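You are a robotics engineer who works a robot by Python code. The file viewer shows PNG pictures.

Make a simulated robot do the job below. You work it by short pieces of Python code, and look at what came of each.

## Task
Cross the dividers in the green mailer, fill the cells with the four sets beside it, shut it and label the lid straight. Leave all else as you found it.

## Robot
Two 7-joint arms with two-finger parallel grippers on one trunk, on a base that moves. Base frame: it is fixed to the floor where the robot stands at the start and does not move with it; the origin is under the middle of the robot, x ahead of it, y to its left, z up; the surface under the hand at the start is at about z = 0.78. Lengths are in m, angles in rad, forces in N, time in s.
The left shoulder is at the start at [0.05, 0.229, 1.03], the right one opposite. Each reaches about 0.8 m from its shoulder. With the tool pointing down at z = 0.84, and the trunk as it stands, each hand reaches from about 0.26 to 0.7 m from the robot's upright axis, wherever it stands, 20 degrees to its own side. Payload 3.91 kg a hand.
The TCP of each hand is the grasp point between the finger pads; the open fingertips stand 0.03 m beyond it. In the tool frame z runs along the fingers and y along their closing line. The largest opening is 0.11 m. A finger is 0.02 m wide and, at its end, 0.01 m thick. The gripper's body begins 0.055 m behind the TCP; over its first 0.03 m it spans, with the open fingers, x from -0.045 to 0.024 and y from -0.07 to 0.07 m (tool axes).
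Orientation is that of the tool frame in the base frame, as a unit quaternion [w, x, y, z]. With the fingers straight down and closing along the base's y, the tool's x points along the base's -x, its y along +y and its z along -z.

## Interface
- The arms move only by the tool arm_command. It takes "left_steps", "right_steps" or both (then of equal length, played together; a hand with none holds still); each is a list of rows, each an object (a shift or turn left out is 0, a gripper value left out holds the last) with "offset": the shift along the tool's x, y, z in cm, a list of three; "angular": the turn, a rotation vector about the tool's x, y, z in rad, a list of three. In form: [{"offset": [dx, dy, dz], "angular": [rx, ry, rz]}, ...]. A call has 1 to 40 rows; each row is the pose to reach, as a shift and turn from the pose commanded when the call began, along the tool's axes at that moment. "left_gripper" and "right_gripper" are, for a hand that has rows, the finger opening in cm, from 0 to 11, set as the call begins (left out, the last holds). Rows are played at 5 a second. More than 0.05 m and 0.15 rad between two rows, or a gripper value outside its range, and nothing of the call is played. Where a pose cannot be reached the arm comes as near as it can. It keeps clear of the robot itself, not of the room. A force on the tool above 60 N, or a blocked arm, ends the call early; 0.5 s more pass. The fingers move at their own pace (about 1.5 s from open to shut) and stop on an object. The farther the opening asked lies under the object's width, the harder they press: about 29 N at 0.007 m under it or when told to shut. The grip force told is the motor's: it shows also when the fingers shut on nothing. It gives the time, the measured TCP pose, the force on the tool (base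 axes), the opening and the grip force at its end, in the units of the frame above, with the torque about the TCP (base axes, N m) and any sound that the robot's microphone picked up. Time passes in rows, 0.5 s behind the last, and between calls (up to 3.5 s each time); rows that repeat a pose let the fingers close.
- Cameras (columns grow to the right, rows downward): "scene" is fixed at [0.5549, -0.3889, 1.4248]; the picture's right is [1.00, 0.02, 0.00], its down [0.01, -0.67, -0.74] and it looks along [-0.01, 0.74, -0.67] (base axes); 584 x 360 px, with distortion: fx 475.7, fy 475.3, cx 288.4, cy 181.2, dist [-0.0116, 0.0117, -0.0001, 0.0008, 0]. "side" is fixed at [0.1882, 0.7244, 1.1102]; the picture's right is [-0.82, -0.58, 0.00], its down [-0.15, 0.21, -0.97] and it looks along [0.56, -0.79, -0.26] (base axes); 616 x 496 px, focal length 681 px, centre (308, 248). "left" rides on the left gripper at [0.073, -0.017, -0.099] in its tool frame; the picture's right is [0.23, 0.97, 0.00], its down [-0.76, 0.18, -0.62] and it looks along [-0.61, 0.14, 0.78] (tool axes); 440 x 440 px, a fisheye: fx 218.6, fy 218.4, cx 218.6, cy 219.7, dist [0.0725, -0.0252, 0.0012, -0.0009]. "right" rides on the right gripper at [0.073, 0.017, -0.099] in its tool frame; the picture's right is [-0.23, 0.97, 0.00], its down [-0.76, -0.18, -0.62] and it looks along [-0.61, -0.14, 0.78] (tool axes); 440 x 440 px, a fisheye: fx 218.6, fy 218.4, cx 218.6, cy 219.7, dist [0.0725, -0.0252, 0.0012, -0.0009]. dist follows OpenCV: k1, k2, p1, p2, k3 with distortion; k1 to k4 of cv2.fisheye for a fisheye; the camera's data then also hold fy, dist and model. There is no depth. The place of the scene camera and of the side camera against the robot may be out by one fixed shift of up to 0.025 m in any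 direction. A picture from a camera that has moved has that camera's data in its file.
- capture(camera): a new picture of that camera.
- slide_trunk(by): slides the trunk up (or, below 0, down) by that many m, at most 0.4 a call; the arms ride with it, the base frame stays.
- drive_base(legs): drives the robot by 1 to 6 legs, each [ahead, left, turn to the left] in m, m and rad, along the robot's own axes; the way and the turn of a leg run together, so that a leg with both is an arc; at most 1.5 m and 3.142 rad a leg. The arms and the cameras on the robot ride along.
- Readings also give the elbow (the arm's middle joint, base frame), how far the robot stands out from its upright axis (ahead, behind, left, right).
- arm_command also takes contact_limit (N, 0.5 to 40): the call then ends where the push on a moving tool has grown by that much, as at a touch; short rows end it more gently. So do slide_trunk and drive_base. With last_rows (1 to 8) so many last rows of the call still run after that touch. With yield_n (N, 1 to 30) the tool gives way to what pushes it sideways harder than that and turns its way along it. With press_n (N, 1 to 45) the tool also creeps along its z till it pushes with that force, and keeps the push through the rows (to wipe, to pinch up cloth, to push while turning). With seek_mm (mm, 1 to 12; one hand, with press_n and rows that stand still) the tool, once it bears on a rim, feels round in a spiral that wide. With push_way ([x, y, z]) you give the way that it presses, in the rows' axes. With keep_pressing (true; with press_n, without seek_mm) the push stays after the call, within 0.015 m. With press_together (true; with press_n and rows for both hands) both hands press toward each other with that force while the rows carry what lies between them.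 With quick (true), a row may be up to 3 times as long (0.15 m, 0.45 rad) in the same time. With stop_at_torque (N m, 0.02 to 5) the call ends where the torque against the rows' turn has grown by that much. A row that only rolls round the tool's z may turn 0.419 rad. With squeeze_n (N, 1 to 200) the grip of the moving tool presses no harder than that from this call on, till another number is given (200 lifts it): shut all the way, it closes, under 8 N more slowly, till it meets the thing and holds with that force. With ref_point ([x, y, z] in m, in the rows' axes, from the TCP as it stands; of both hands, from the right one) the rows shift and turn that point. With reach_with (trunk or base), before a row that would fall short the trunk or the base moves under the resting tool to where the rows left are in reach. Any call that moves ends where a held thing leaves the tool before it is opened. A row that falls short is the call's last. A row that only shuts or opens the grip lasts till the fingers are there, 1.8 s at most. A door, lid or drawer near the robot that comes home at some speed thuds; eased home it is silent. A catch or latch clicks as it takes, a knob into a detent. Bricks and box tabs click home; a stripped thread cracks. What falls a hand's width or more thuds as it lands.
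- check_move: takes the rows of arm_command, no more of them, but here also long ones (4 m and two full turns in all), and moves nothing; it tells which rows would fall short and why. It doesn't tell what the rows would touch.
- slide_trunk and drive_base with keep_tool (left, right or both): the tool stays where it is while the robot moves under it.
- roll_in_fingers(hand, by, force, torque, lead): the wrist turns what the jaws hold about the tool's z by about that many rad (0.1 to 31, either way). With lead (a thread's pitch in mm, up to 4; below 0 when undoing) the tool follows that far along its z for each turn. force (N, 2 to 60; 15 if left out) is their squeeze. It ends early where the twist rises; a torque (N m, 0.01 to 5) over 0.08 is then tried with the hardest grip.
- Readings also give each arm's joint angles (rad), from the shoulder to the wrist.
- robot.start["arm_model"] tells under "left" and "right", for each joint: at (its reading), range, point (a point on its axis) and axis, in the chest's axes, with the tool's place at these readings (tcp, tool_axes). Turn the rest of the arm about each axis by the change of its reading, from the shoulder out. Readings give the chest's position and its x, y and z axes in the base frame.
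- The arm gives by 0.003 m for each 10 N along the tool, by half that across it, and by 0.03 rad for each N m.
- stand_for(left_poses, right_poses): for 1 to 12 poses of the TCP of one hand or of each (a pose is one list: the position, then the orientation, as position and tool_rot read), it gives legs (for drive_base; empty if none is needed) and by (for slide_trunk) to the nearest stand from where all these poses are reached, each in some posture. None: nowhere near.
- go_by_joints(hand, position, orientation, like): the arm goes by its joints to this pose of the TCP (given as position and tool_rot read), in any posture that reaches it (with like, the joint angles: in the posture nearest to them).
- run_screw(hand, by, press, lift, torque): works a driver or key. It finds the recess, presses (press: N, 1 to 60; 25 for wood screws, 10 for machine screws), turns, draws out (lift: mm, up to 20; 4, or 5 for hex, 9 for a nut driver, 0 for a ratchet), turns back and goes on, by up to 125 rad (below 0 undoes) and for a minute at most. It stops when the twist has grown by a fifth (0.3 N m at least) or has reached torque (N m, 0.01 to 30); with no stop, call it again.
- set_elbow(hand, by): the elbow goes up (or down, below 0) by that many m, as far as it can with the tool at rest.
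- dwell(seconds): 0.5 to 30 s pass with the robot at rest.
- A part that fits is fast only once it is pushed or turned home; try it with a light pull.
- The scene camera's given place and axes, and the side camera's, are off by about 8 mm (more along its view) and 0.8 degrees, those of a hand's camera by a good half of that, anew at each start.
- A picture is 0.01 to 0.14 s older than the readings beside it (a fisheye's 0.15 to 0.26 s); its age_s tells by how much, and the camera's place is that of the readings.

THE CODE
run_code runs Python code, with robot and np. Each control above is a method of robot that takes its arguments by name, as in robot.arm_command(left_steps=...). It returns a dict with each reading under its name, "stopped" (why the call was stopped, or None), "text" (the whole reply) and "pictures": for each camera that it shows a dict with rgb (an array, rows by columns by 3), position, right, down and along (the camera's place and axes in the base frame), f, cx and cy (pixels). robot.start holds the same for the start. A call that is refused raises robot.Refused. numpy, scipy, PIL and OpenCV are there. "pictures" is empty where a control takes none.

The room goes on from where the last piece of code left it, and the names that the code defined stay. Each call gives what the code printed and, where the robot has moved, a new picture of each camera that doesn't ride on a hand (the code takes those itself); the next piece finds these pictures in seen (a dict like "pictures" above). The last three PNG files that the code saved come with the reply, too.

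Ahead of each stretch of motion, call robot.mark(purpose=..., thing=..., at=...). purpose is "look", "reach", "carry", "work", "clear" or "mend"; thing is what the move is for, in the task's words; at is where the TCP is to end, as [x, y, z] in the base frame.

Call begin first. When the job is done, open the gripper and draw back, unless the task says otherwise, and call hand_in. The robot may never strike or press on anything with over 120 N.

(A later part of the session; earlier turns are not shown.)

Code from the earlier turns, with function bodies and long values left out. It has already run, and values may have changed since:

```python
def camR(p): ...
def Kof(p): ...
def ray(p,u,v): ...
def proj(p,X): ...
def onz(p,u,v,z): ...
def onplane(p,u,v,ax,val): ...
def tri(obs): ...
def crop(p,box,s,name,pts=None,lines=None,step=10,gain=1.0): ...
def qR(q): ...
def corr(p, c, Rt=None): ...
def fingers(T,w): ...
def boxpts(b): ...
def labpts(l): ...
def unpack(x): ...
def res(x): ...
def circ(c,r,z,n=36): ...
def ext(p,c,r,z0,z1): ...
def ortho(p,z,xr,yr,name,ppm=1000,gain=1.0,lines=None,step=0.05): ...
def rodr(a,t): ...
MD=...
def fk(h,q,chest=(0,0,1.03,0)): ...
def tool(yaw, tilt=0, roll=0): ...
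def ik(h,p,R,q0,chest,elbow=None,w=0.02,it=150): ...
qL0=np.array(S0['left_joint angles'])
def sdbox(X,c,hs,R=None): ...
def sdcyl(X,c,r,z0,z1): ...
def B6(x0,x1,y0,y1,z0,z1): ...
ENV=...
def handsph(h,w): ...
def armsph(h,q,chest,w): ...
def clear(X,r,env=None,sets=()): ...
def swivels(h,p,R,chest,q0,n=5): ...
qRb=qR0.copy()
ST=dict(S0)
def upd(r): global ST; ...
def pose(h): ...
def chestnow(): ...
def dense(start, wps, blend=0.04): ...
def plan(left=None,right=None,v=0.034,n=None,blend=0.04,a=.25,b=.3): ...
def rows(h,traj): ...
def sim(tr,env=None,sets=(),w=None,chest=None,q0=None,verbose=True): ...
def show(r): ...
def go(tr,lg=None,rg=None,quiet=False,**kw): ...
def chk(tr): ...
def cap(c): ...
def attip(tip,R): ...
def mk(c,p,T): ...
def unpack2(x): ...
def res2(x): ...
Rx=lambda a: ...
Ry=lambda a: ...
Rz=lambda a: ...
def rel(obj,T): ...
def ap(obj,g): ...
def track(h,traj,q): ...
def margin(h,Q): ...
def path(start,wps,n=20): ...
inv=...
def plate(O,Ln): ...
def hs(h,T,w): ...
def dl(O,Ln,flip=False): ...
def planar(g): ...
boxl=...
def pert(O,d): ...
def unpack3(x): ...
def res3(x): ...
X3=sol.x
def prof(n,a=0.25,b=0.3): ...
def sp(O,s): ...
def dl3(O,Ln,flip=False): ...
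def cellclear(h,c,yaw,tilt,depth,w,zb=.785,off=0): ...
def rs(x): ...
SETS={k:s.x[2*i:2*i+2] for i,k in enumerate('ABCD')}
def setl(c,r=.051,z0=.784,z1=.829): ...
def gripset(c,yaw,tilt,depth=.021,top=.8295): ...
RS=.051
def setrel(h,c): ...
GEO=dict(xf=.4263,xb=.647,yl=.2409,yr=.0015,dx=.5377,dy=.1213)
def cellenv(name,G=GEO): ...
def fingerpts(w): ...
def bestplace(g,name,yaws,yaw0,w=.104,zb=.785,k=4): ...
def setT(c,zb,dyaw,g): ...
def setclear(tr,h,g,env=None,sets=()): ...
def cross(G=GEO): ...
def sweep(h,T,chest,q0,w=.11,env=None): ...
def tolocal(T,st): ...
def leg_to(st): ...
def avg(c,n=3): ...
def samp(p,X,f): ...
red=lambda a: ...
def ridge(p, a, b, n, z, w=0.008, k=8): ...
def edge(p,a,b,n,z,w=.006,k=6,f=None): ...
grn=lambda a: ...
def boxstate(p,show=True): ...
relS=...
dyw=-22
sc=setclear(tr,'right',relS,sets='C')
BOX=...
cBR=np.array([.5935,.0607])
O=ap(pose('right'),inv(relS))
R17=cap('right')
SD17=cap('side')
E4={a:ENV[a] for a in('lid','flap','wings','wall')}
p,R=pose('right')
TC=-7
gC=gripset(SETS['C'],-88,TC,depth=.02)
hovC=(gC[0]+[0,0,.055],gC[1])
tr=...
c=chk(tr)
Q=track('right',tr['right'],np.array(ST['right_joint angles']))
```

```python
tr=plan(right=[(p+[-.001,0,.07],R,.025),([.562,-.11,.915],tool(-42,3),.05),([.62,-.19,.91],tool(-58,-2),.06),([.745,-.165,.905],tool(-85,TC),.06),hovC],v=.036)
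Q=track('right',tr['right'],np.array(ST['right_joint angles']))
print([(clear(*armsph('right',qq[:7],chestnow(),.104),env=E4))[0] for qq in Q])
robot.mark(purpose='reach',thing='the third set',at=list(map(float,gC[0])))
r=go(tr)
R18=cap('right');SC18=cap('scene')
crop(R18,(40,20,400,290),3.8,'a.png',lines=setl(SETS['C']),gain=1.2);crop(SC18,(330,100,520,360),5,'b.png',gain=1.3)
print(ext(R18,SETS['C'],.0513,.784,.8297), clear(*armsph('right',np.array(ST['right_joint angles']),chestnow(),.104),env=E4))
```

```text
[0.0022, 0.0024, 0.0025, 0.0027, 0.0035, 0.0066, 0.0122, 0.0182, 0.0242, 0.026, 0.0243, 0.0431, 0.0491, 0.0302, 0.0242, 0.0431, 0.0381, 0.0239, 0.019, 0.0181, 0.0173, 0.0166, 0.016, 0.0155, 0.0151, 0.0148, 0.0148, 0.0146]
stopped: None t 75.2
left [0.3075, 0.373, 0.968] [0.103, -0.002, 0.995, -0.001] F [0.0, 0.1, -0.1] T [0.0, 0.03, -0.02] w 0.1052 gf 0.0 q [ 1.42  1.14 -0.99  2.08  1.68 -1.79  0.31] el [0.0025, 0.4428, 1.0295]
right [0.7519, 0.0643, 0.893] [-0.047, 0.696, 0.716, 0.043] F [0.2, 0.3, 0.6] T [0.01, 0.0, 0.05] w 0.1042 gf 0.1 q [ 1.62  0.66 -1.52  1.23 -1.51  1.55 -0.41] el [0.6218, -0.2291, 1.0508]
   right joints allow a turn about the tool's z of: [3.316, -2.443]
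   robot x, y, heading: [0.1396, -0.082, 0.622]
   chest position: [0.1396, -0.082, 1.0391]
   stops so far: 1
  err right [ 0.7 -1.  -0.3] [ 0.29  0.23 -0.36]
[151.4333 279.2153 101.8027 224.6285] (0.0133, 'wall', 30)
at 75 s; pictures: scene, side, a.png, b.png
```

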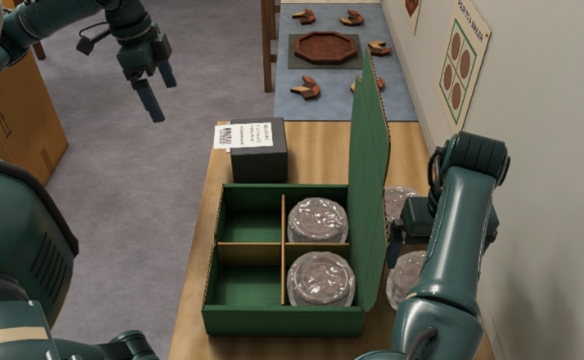

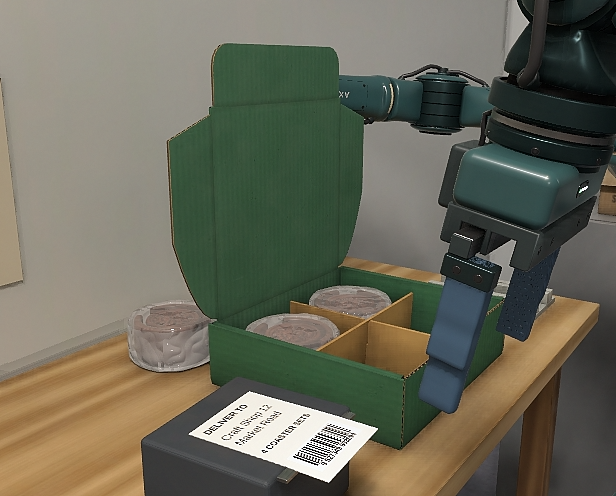

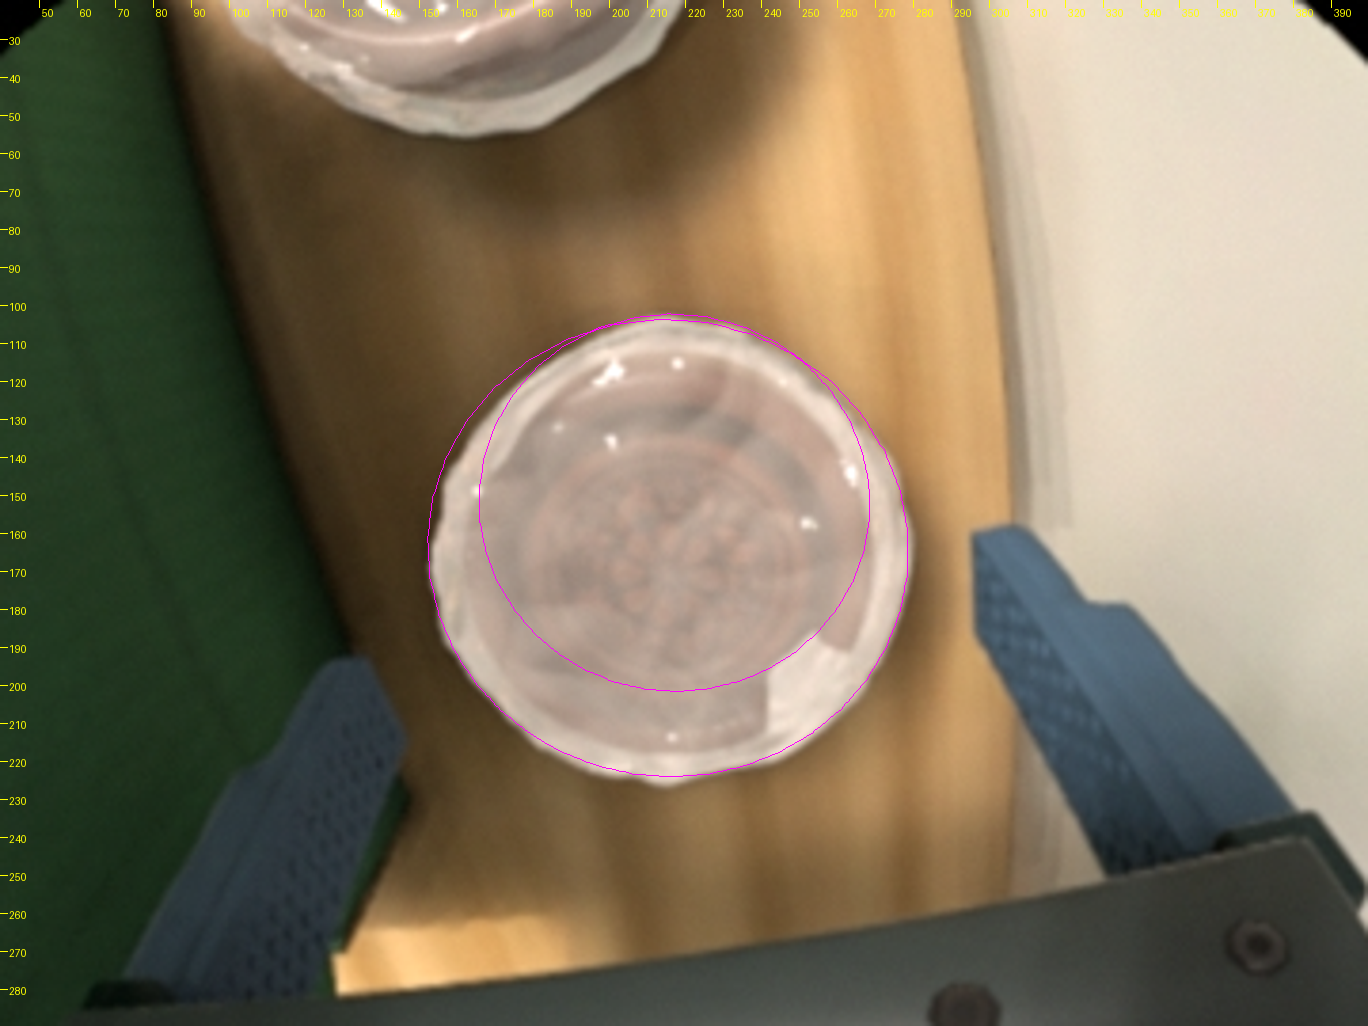

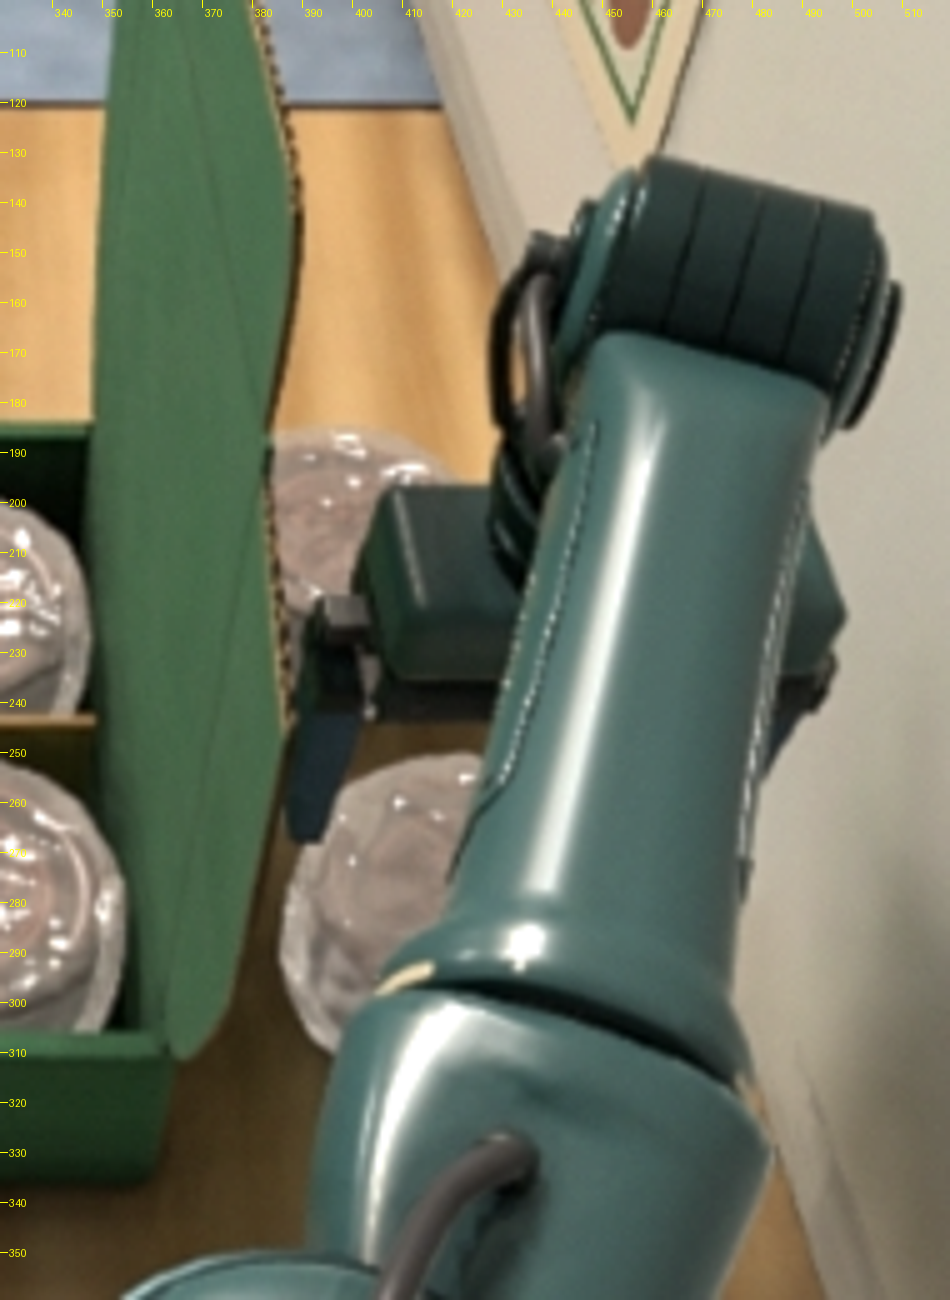

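```python
cC=SETS['C']+[.0004,-.0008]
gC=gripset(cC,-88,TC,depth=.02)
tr=plan(right=[(gC[0]+[0,0,.04],gC[1],.01),gC],n=8,a=.4,b=.4)
r=go(tr,rg=11)
r=go({'right':[pose('right')]},rg=0,squeeze_n=18)
R19=cap('right')
relS=setrel('right',cC); O=ap(pose('right'),inv(relS))
crop(R19,(90,70,350,290),5,'a.png',lines=[circ(O[0],RS,O[0][2]+z) for z in(.004,.046)])
b=boxstate(avg('scene'))
GEO.update(dx=.5358,dy=.1218)
for o in bestplace(relS,'FR',(-38,-40,-42,-44,-46),-88): print(o)
```

```text
stopped: None t 77.1
left [0.3076, 0.373, 0.968] [0.103, -0.002, 0.995, -0.001] F [0.4, -1.1, 0.6] T [-0.02, 0.0, -0.02] w 0.1052 gf 0.1 q [ 1.42  1.14 -0.99  2.08  1.68 -1.79  0.31] el [0.0025, 0.4428, 1.0295]
right [0.7522, 0.063, 0.8381] [-0.044, 0.692, 0.719, 0.04] F [-0.1, 0.5, -0.1] T [0.01, 0.0, -0.02] w 0.1102 gf 0.1 q [ 1.53  0.66 -1.54  1.24 -1.55  1.45 -0.42] el [0.6234, -0.2318, 1.0272]
   right joints allow a turn about the tool's z of: [3.316, -2.443]
   robot x, y, heading: [0.1397, -0.082, 0.622]
   chest position: [0.1397, -0.082, 1.0391]
   stops so far: 1
  err right [ 0.6 -1.5 -0.2] [-0.19  0.19  0.2 ]
stopped: None t 78.1
left [0.3075, 0.373, 0.968] [0.103, -0.002, 0.995, -0.001] F [0.5, -0.7, 0.7] T [-0.01, -0.01, 0.04] w 0.1052 gf 0.0 q [ 1.42  1.14 -0.99  2.08  1.68 -1.79  0.31] el [0.0025, 0.4428, 1.0295]
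right [0.7522, 0.0631, 0.8383] [-0.044, 0.692, 0.719, 0.04] F [0.1, 0.3, 0.3] T [-0.02, -0.04, -0.01] w 0.0991 gf 15.8 q [ 1.53  0.66 -1.54  1.24 -1.55  1.45 -0.42] el [0.6259, -0.2299, 1.0284]
   right joints allow a turn about the tool's z of: [3.316, -2.443]
   robot x, y, heading: [0.1397, -0.082, 0.622]
   chest position: [0.1397, -0.082, 1.0391]
   stops so far: 1
  err right [0.  0.1 0.2] [0. 0. 0.]
d2 [0.5366 0.5361 0.5355 0.5347 0.5341 0.5337 0.5331]
d1 [0.1205 0.1209 0.1211]
d1b [0.1215 0.1216 0.1226]
wl_in [0.2432 0.2433 0.2434 0.2432]
wr_in [0.001  0.0007 0.0027 0.0031]
front [0.4256 0.4241 0.4262 0.426 ]
(0.0013, -40, array([0.4791, 0.064 ]), (0.0013, 'y1'), (0.0013, 'x0'))
(0.0013, -40, array([0.4796, 0.064 ]), (0.0013, 'y1'), (0.0018, 'x0'))
(0.0013, -40, array([0.4801, 0.064 ]), (0.0013, 'y1'), (0.0023, 'x0'))
(0.001, -40, array([0.4791, 0.0635]), (0.001, 'y0'), (0.0013, 'x0'))
at 78 s; pictures: scene, side, a.png
```

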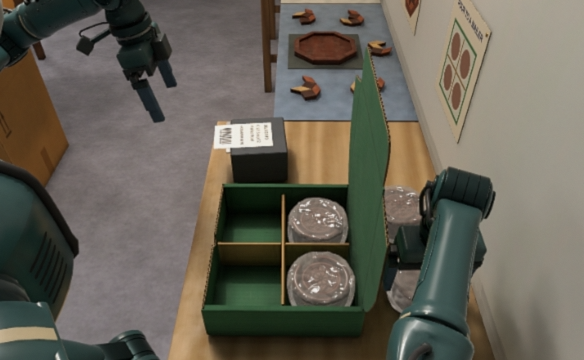

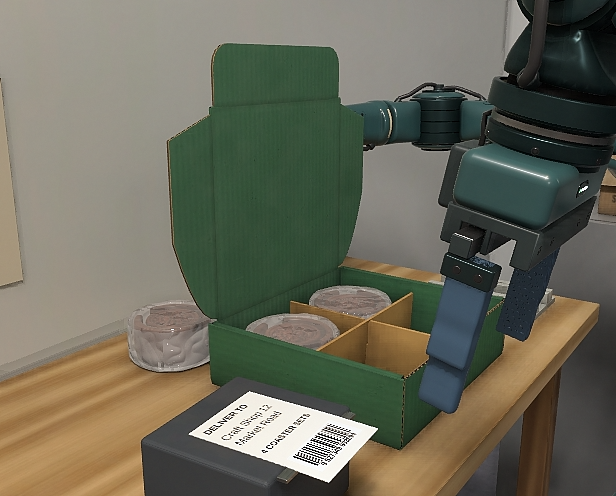

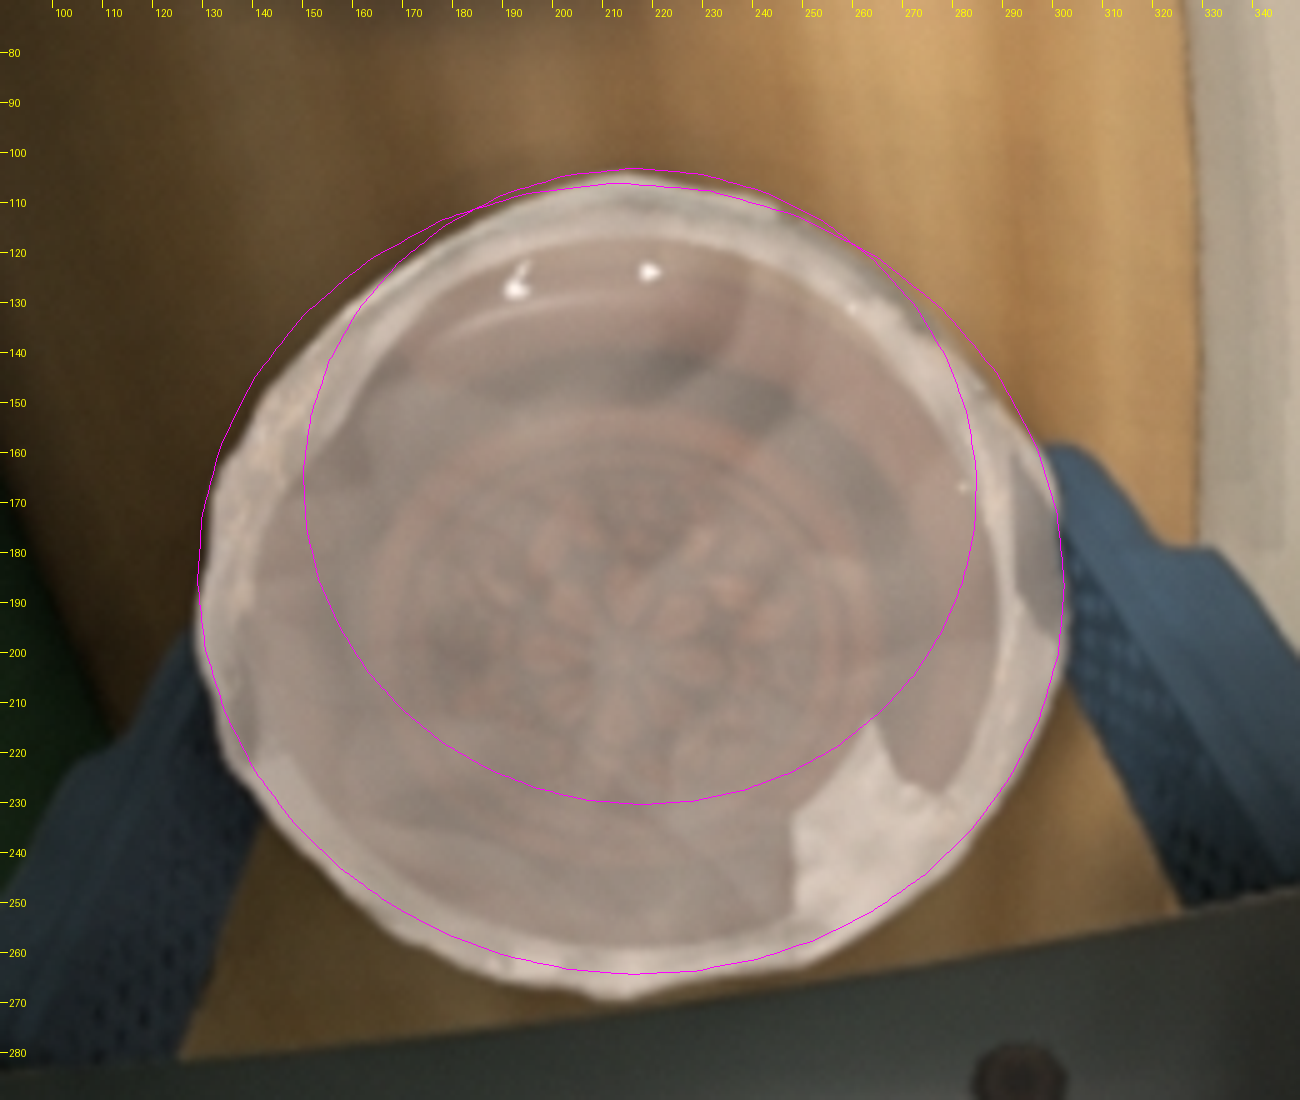

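```python
relS=setrel('right',cC+[0,-.0012])
for o in bestplace(relS,'FR',(-40,-41,-42,-43),-88,w=.101,k=2): print(o)
cFR=np.array([.4803,.0636]); dyw=88-41
p,R=pose('right')
tr=plan(right=[(p+[-.002,-.01,.035],R,.02),(*setT((.745,-.165),.85,2,relS),.06),(*setT((.62,-.185),.872,28,relS),.06),(*setT((.48,.03),.876,dyw,relS),.03),setT(cFR,.853,dyw,relS)],v=.036)
q=sim(tr,sets='B',w={'right':.1},env=E4); c=chk(tr); sc=setclear(tr,'right',relS,sets='B'); print([s[0] for s in sc])
Q=track('right',tr['right'],np.array(ST['right_joint angles']))
print([(clear(*armsph('right',qq[:7],chestnow(),.1),env=E4))[0] for qq in Q],margin('right',Q))
```

```text
(0.0024, -40, array([0.4806, 0.063 ]), (0.0024, 'y0'), (0.0027, 'x1'))
(0.0023, -40, array([0.4801, 0.063 ]), (0.0024, 'y0'), (0.0023, 'x0'))
n 27 clear {'right': (0.0128, 'wings', 103, 0)} arms (0.2034, 26) ikerr {'right': 0.0001} {'right': array([ 1.68,  0.64, -1.48,  2.06, -1.38,  1.55, -0.37])}
every row is in reach
[0.0025, 0.0099, 0.0221, 0.0338, 0.0377, 0.0383, 0.0391, 0.0399, 0.0406, 0.0455, 0.0604, 0.0719, 0.0692, 0.0657, 0.0586, 0.0488, 0.041, 0.0351, 0.028, 0.0255, 0.0259, 0.0259, 0.023, 0.0175, 0.0118, 0.0083, 0.0072]
[0.0128, 0.0131, 0.0139, 0.0175, 0.018, 0.0187, 0.0194, 0.0201, 0.0208, 0.0256, 0.0401, 0.0464, 0.0286, 0.0293, 0.0406, 0.0398, 0.0219, 0.0319, 0.0504, 0.0686, 0.0823, 0.0822, 0.0768, 0.0691, 0.0638, 0.0611, 0.0602] [1.25 1.04 1.02 0.27 1.31 0.3  2.2 ]
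at 78 s; pictures: scene, side
```

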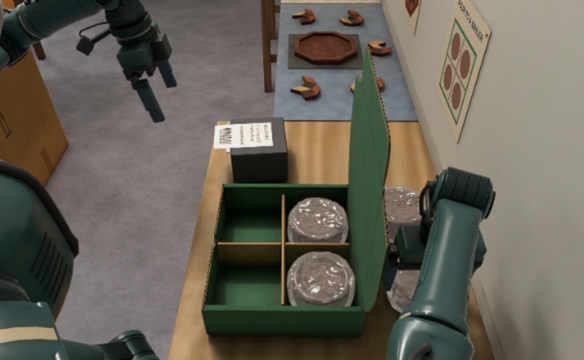

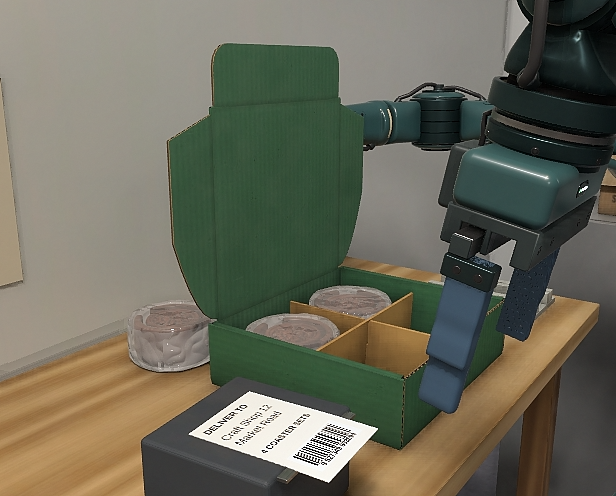

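```python
cFR=np.array([.4806,.063]); dyw=88-40
tr=plan(right=[(p+[-.002,-.01,.035],R,.02),(*setT((.745,-.165),.85,2,relS),.06),(*setT((.62,-.185),.872,28,relS),.06),(*setT((.48,.03),.876,dyw,relS),.03),setT(cFR,.854,dyw,relS)],v=.036)
robot.mark(purpose='carry',thing='the third set',at=list(map(float,setT(cFR,.785,dyw,relS)[0])))
r=go(tr)
O=ap(pose('right'),inv(relS)); print(O[0])
R20=cap('right');SD20=cap('side');SC20=cap('scene')
def cross(G=None): return [[(.430,.1213,.8405),(.640,.1233,.8405)],[(.5368,.010,.8405),(.533,.2345,.8405)]]
LL=cross()+boxl(BOX,s=.0098)+[circ(O[0],RS,O[0][2]+z) for z in(.004,.046)]
crop(R20,(40,20,400,290),3.8,'a.png',lines=LL,gain=1.2);crop(SD20,(350,200,520,360),7,'b.png',lines=LL,gain=1.3);crop(SC20,(190,200,330,340),7,'c.png',lines=LL,gain=1.3)
```

```text
stopped: None t 83.9
left [0.3076, 0.373, 0.9679] [0.103, -0.002, 0.995, -0.001] F [0.0, -0.5, 0.2] T [-0.01, 0.01, -0.04] w 0.1052 gf 0.2 q [ 1.43  1.14 -0.99  2.07  1.68 -1.8   0.31] el [0.0069, 0.4388, 1.0276]
right [0.4807, 0.0618, 0.9101] [-0.054, 0.343, 0.938, 0.02] F [-0.1, 0.5, -2.1] T [0.0, -0.02, 0.0] w 0.0991 gf 16.3 q [ 1.7   0.64 -1.5   2.07 -1.36  1.55 -0.38] el [0.6188, -0.2245, 1.0695]
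   right joints allow a turn about the tool's z of: [4.014, -2.618]
   robot x, y, heading: [0.1397, -0.082, 0.622]
   chest position: [0.1393, -0.0806, 1.0346]
   stops so far: 1
  err right [-2.   0.3 -0.7] [ 0.03 -0.31 -0.38]
[0.479  0.0633 0.8533]
at 84 s; pictures: scene, side, a.png, b.png, c.png
```

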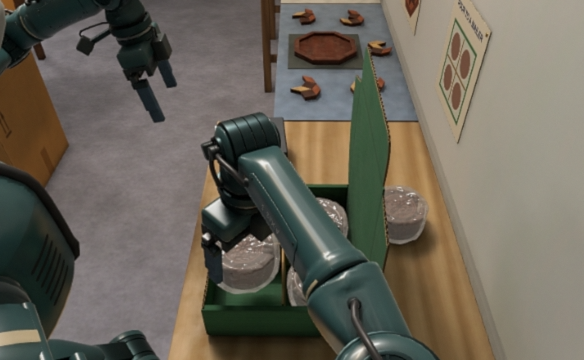

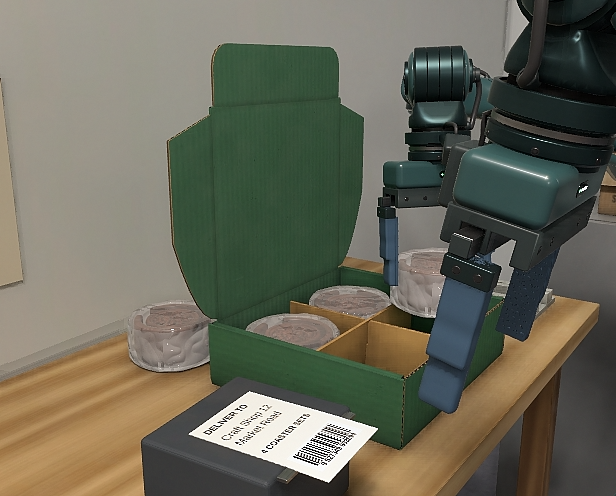

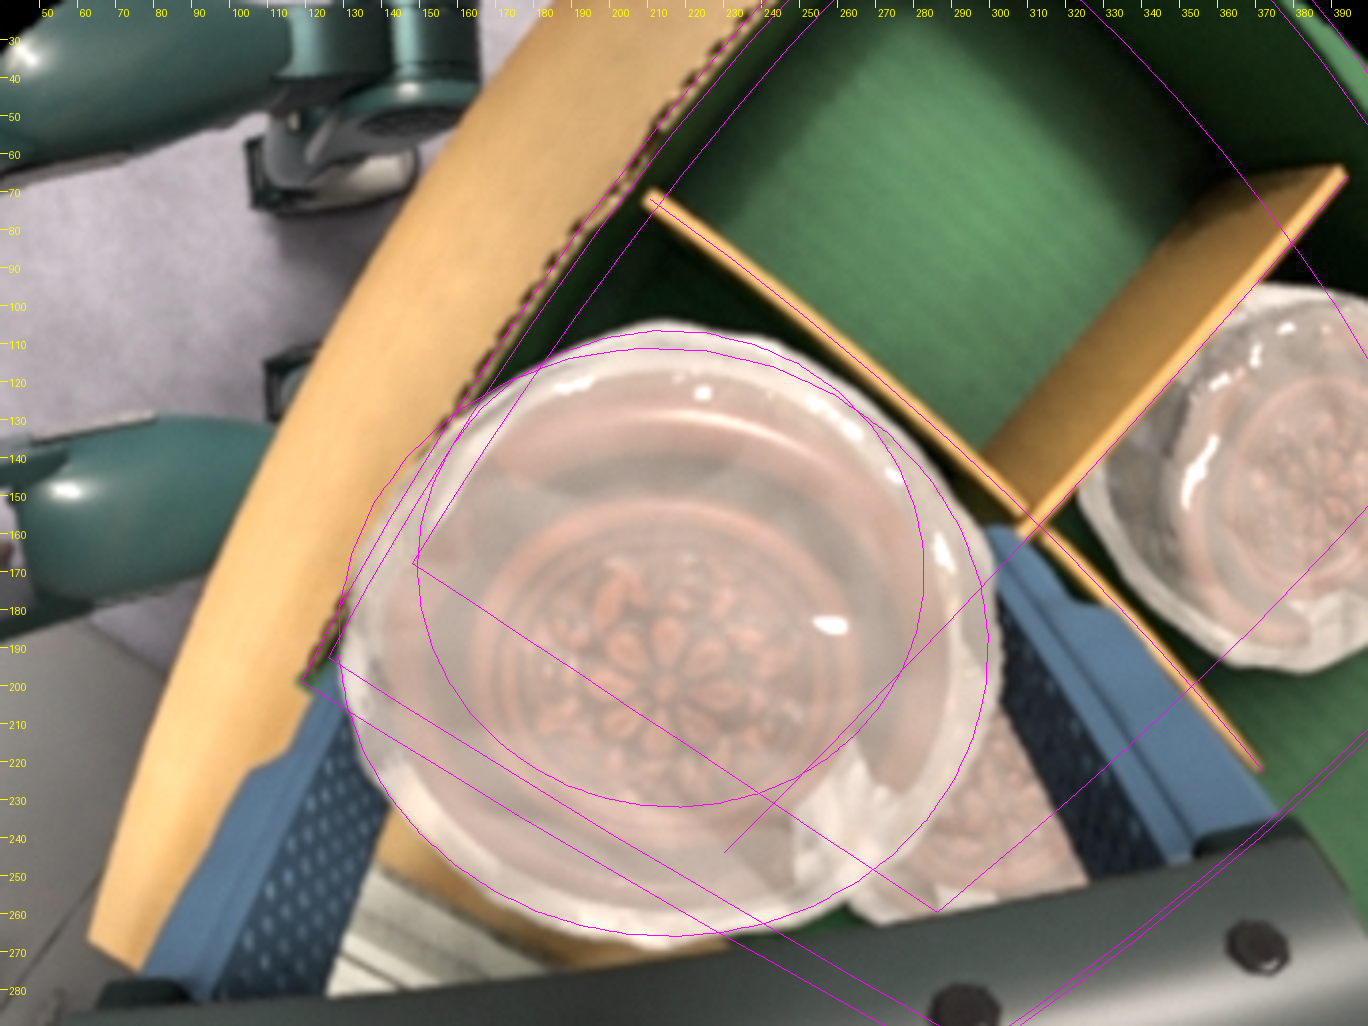

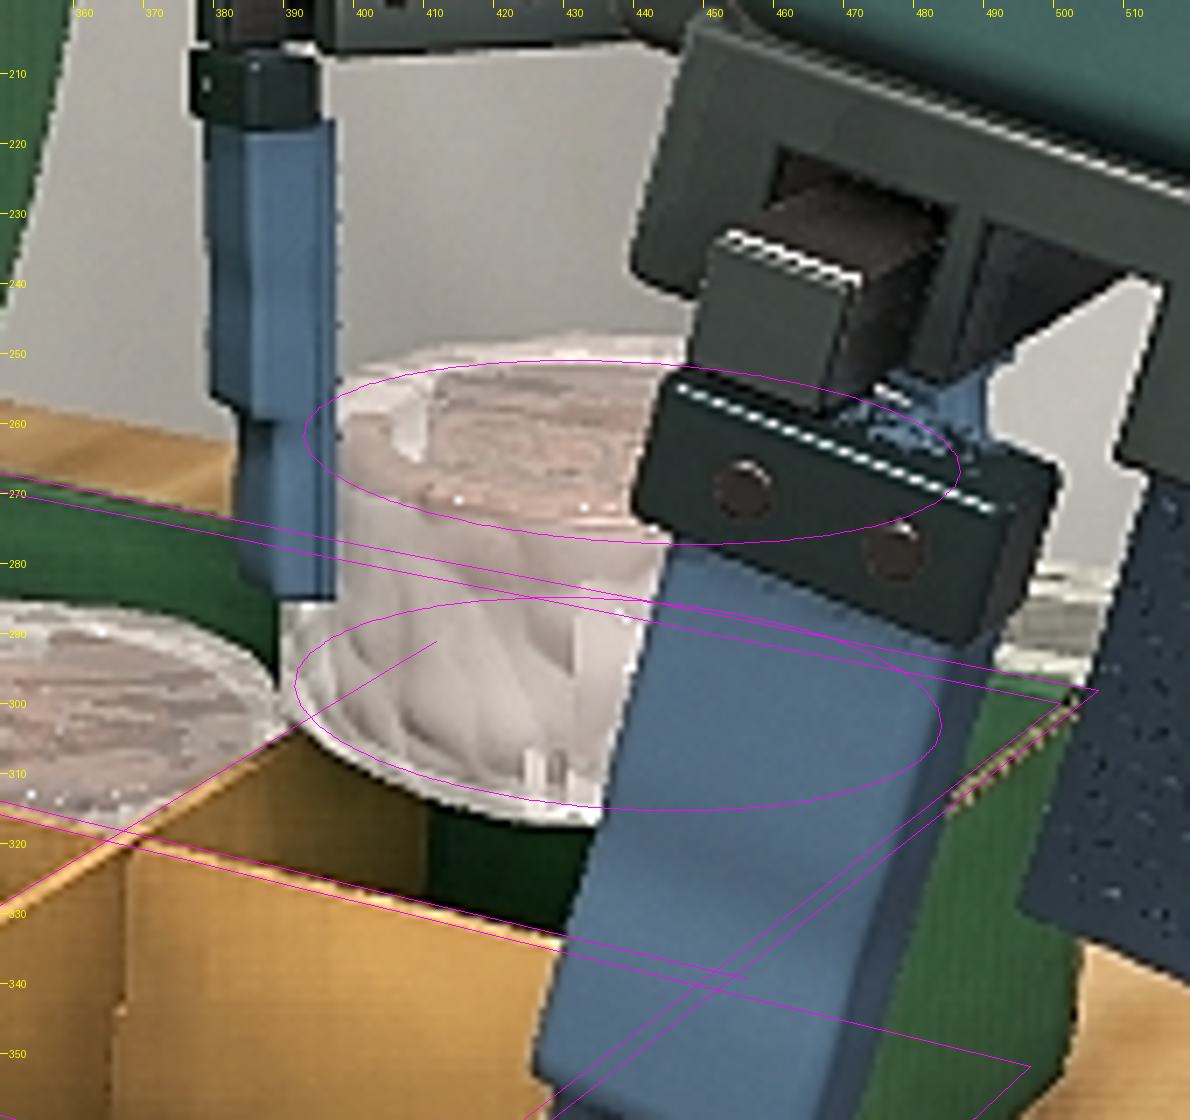

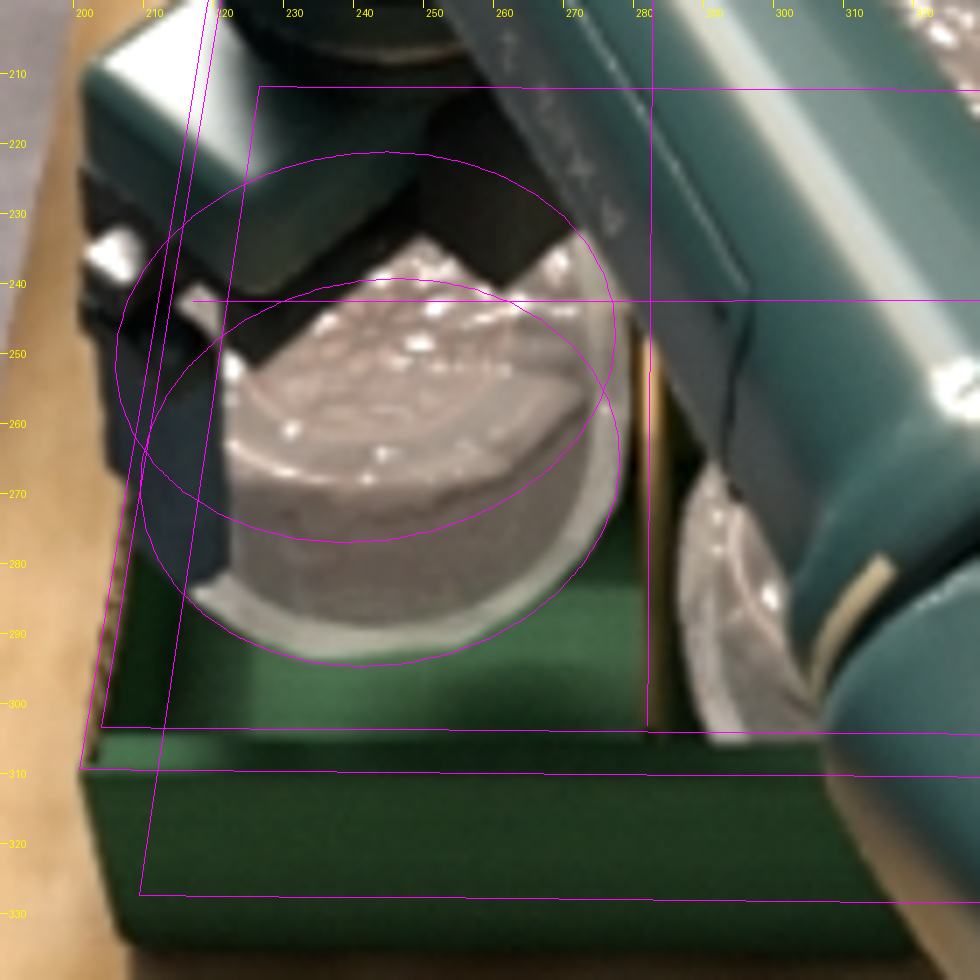

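```python
cFR=np.array([.4795,.0626])
tr=plan(right=[(*setT(cFR,.848,dyw,relS),.003),(*setT(cFR,.7868,dyw,relS),.002),setT(cFR+[.006,0],.7843,dyw,relS)],n=17,a=.1,b=.3)
r=go(tr,contact_limit=4.5)
O=ap(pose('right'),inv(relS)); print(O[0])
R21=cap('right');SC21=cap('scene')
crop(R21,(20,20,420,290),3.4,'a.png',gain=1.2,lines=cross()+boxl(BOX,s=.0098));crop(SC21,(190,170,370,340),6,'c.png',lines=cross(),gain=1.3)
```

```text
stopped: None t 87.7
left [0.3074, 0.3729, 0.968] [0.103, -0.002, 0.995, -0.001] F [-0.5, 0.3, 0.4] T [-0.03, 0.01, -0.01] w 0.1052 gf 0.0 q [ 1.43  1.14 -0.99  2.08  1.68 -1.79  0.31] el [0.0036, 0.4419, 1.0285]
right [0.4891, 0.0627, 0.8405] [-0.056, 0.339, 0.939, 0.021] F [0.0, -0.9, 2.3] T [0.13, -0.11, -0.03] w 0.0991 gf 15.9 q [ 1.57  0.66 -1.6   2.08 -1.54  1.43 -0.41] el [0.6235, -0.2295, 1.0357]
   right joints allow a turn about the tool's z of: [3.316, -2.443]
   robot x, y, heading: [0.1396, -0.082, 0.622]
   chest position: [0.1394, -0.0792, 1.0379]
   stops so far: 1
  err right [ 1.5  1.6 -0.6] [ 0.24 -0.15  0.09]
[0.4872 0.0644 0.7837]
at 88 s; pictures: scene, side, a.png, c.png
```

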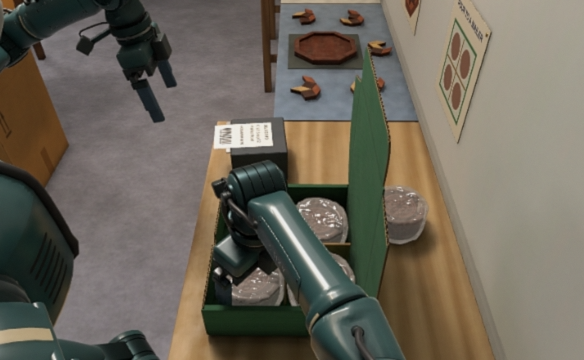

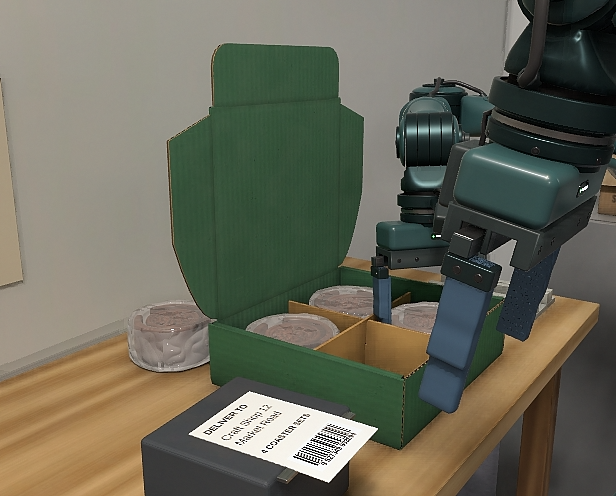

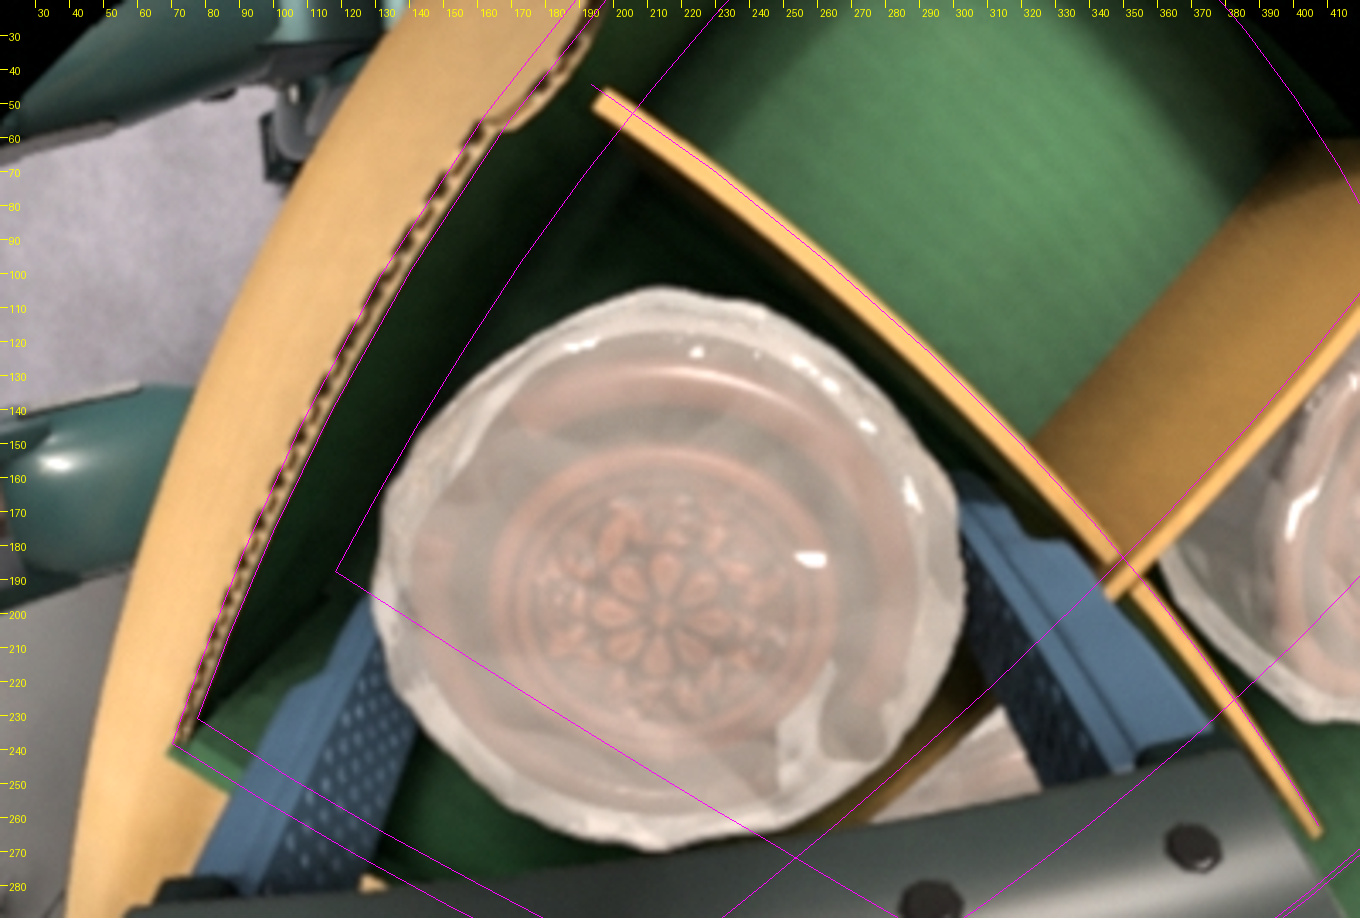

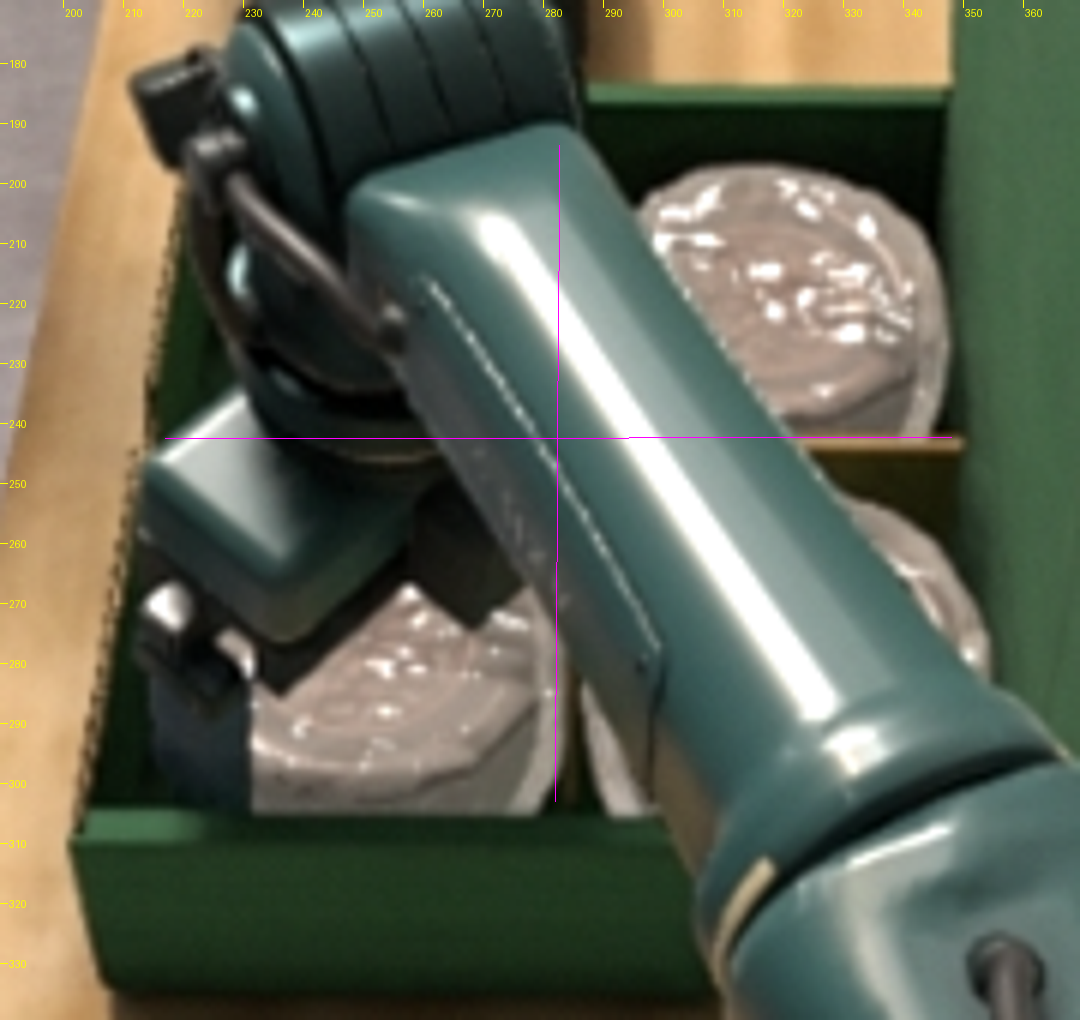

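```python
ENV.update({'lid':B6(.6475,.652,-.004,.249,.78,1.075),'flap':B6(.6475,.655,.0,.244,1.07,1.135),'wings':B6(.6475,.654,-.057,.301,.90,1.05),'wings2':B6(.6475,.654,-.04,.283,.86,1.06)})
E4={a:ENV[a] for a in('lid','flap','wings','wall')}
for ch in[(.11,.32,1.036,-.55),(.12,.30,1.036,-.62),(.12,.30,1.036,-.75),(.13,.25,1.036,-.5)]:
    print(ch,np.hypot(.41-ch[0],.49-ch[1]))
    for tilt in(7,10,14):
        for yaw in(-90,-105):
            print(' B',tilt,yaw,sweep('left',gripset(SETS['B'],yaw,tilt),ch,qL0)[1:4])
    print(' FL',sweep('left',gripset((.482,.18),-41,8,top=.90),ch,qL0))
```

```text
(0.11, 0.32, 1.036, -0.55) 0.34481879299133333
 B 7 -90 [(-15, (0.0052, 102), 0.41), (10, (0.0062, 102), 0.66), (35, (0.0003, 102), 0.27)]
 B 7 -105 [(-15, (0.0084, 102), 0.39), (10, (0.0093, 102), 0.64), (35, (0.004, 102), 0.27)]
 B 10 -90 [(-15, (0.011, 61), 0.46), (10, (0.011, 61), 0.71), (35, (0.0053, 102), 0.25)]
 B 10 -105 [(-15, (0.0149, 102), 0.43), (10, (0.0158, 38), 0.68), (35, (0.0097, 102), 0.26)]
 B 14 -90 [(-15, (0.011, 61), 0.52), (10, (0.011, 61), 0.77), (35, (0.011, 61), 0.23)]
 B 14 -105 [(-15, (0.0161, 38), 0.48), (10, (0.0161, 38), 0.73), (35, (0.0161, 38), 0.25)]
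 FL [(-40, (0.0853, 106), 0.0), (-15, (0.0859, 106), 0.16), (10, (0.1078, 106), 0.46), (35, (0.1147, 7), 0.46), (60, (0.1147, 7), 0.13)]
(0.12, 0.3, 1.036, -0.62) 0.3466987164671943
 B 7 -90 [(-15, (0.0107, 102), 0.39), (10, (0.011, 61), 0.68), (35, (0.0059, 102), 0.16)]
 B 7 -105 [(-15, (0.0142, 102), 0.38), (10, (0.0152, 61), 0.66), (35, (0.0097, 102), 0.17)]
 B 10 -90 [(-15, (0.011, 61), 0.44), (10, (0.011, 61), 0.73), (35, (0.0102, 102), 0.14)]
 B 10 -105 [(-15, (0.0158, 38), 0.42), (10, (0.0158, 38), 0.7), (35, (0.0149, 102), 0.16)]
 B 14 -90 [(-15, (0.011, 61), 0.5), (10, (0.011, 61), 0.72), (35, (0.011, 61), 0.12)]
 B 14 -105 [(-15, (0.0161, 38), 0.47), (10, (0.0161, 38), 0.73), (35, (0.0161, 38), 0.14)]
 FL [(-40, (0.0668, 106), 0.0), (-15, (0.0682, 106), 0.14), (10, (0.0943, 106), 0.32), (35, (0.1147, 7), 0.32), (60, (0.1147, 7), 0.06)]
(0.12, 0.3, 1.036, -0.75) 0.3466987164671943
 B 7 -90 [(-15, (0.011, 61), 0.38), (10, (0.011, 61), 0.66), (35, (0.0102, 102), 0.0)]
 B 7 -105 [(-15, (0.0152, 61), 0.37), (10, (0.0152, 61), 0.67), (35, (0.014, 102), 0.0)]
 B 10 -90 [(-15, (0.011, 61), 0.43), (10, (0.011, 61), 0.64), (35, (0.011, 61), 0.0)]
 B 10 -105 [(-15, (0.0158, 38), 0.41), (10, (0.0158, 38), 0.66), (35, (0.0158, 38), 0.0)]
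 B 14 -90 [(-15, (0.011, 61), 0.49), (10, (0.011, 61), 0.63), (35, (0.011, 61), 0.0)]
 B 14 -105 [(-15, (0.0161, 38), 0.46), (10, (0.0161, 38), 0.64), (35, (0.0161, 38), 0.0)]
 FL [(-40, (0.0505, 106), 0.0), (-15, (0.0524, 106), 0.13), (10, (0.0825, 106), 0.2), (35, (0.1147, 7), 0.2)]
(0.13, 0.25, 1.036, -0.5) 0.3687817782917155
 B 7 -90 [(-15, (0.0056, 102), 0.39), (10, (0.0068, 102), 0.68), (35, (0.0014, 102), 0.19)]
 B 7 -105 [(-15, (0.0092, 102), 0.37), (10, (0.0103, 102), 0.65), (35, (0.0054, 102), 0.2)]
 B 10 -90 [(-15, (0.011, 61), 0.43), (10, (0.011, 61), 0.72), (35, (0.0054, 102), 0.17)]
 B 10 -105 [(-15, (0.0151, 102), 0.41), (10, (0.0158, 38), 0.69), (35, (0.0101, 102), 0.19)]
 B 14 -90 [(-15, (0.011, 61), 0.5), (10, (0.011, 61), 0.73), (35, (0.011, 61), 0.15)]
 B 14 -105 [(-15, (0.0161, 38), 0.46), (10, (0.0161, 38), 0.74), (35, (0.0161, 38), 0.17)]
 FL [(-40, (0.0741, 106), 0.0), (-15, (0.0767, 106), 0.14), (10, (0.1039, 106), 0.25), (35, (0.1147, 7), 0.25), (60, (0.1147, 7), 0.09)]
at 88 s; pictures: none, as the robot has not moved
```

```python
robot.mark(purpose='clear',thing='the third set',at=list(map(float,pose('right')[0]+[0,0,.08])))
r=go({'right':[pose('right')]},rg=10.35,quiet=True); print(ST['right_gripper_width'],ST['right_ft_force'])
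STL=(.12,.30,-.62); c0=chestnow()
def toworld(T,st): M=rodr([0,0,1],st[2]); return (M@T[0]+[st[0],st[1],0],M@T[1])
now=(c0[0],c0[1],c0[3])
trL=toworld(tolocal((np.array([.70,.43,.95]),tool(-88,7)),STL),now)
trR=toworld((np.array([.36,-.2,.98]),tool(-20,12)),now); print(trL[0],trR[0])
p,R=pose('right')
trR=(np.array([.50,-.03,.975]),tool(-22,8))
tr=plan(right=[(p+[0.001,-.001,.075],R,.025),trR],left=[trL],v=.034)
q=sim(tr,sets='B',w={'left':.11,'right':.104}); c=chk(tr)
# sweep of both arms over the drive
def drive_clear(st,q,w=None,env=None,sets=''):
    c=chestnow(); lg=leg_to(st); o=[]
    for t in np.linspace(0,1,9):
        th=lg[2]*t; d=rodr([0,0,1],c[3]+th/2)@np.array([lg[0],lg[1],0])*t*np.sinc(th/2/np.pi)
        ch=(c[0]+d[0],c[1]+d[1],c[2],c[3]+th); o.append((np.round(ch[:2],2).tolist(),[clear(*armsph(h,q[h],ch,.11),env=env,sets=sets)[:2] for h in MD]))
    return o
for o in drive_clear(STL,q): print(o)
```

```text
err right [-1.2 -0.5  1.2] [-0.    0.01 -0.15]
0.1033 [0.4, 0.4, 1.3]
[0.2047 0.5116 0.95  ] [ 0.5487 -0.0327  0.98  ]
n 8 clear {'left': (0.1336, 'disp', 0, 0), 'right': (0.0033, 'wr', 38, 0)} arms (0.2094, 0) ikerr {'left': 0.0001, 'right': 0.0001} {'left': array([ 1.34,  1.43, -0.99,  1.77,  1.68, -1.82, -0.56]), 'right': array([ 1.89,  0.81, -1.42,  2.25, -1.25,  1.83, -0.66])}
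every row is in reach
([0.14, -0.08], [(0.1994, 'table'), (0.099, 'wr')])
([0.11, -0.04], [(0.1633, 'table'), (0.0962, 'wr')])
([0.09, 0.01], [(0.1404, 'disp'), (0.096, 'wr')])
([0.08, 0.06], [(0.1049, 'disp'), (0.0966, 'wr')])
([0.07, 0.11], [(0.0893, 'disp'), (0.098, 'wr')])
([0.07, 0.16], [(0.0837, 'disp'), (0.0994, 'wr')])
([0.08, 0.21], [(0.0743, 'disp'), (0.1041, 'wr')])
([0.1, 0.26], [(0.0855, 'disp'), (0.113, 'wr')])
([0.12, 0.3], [(0.0633, 'wall'), (0.125, 'wr')])
at 88 s; pictures: scene, side
```

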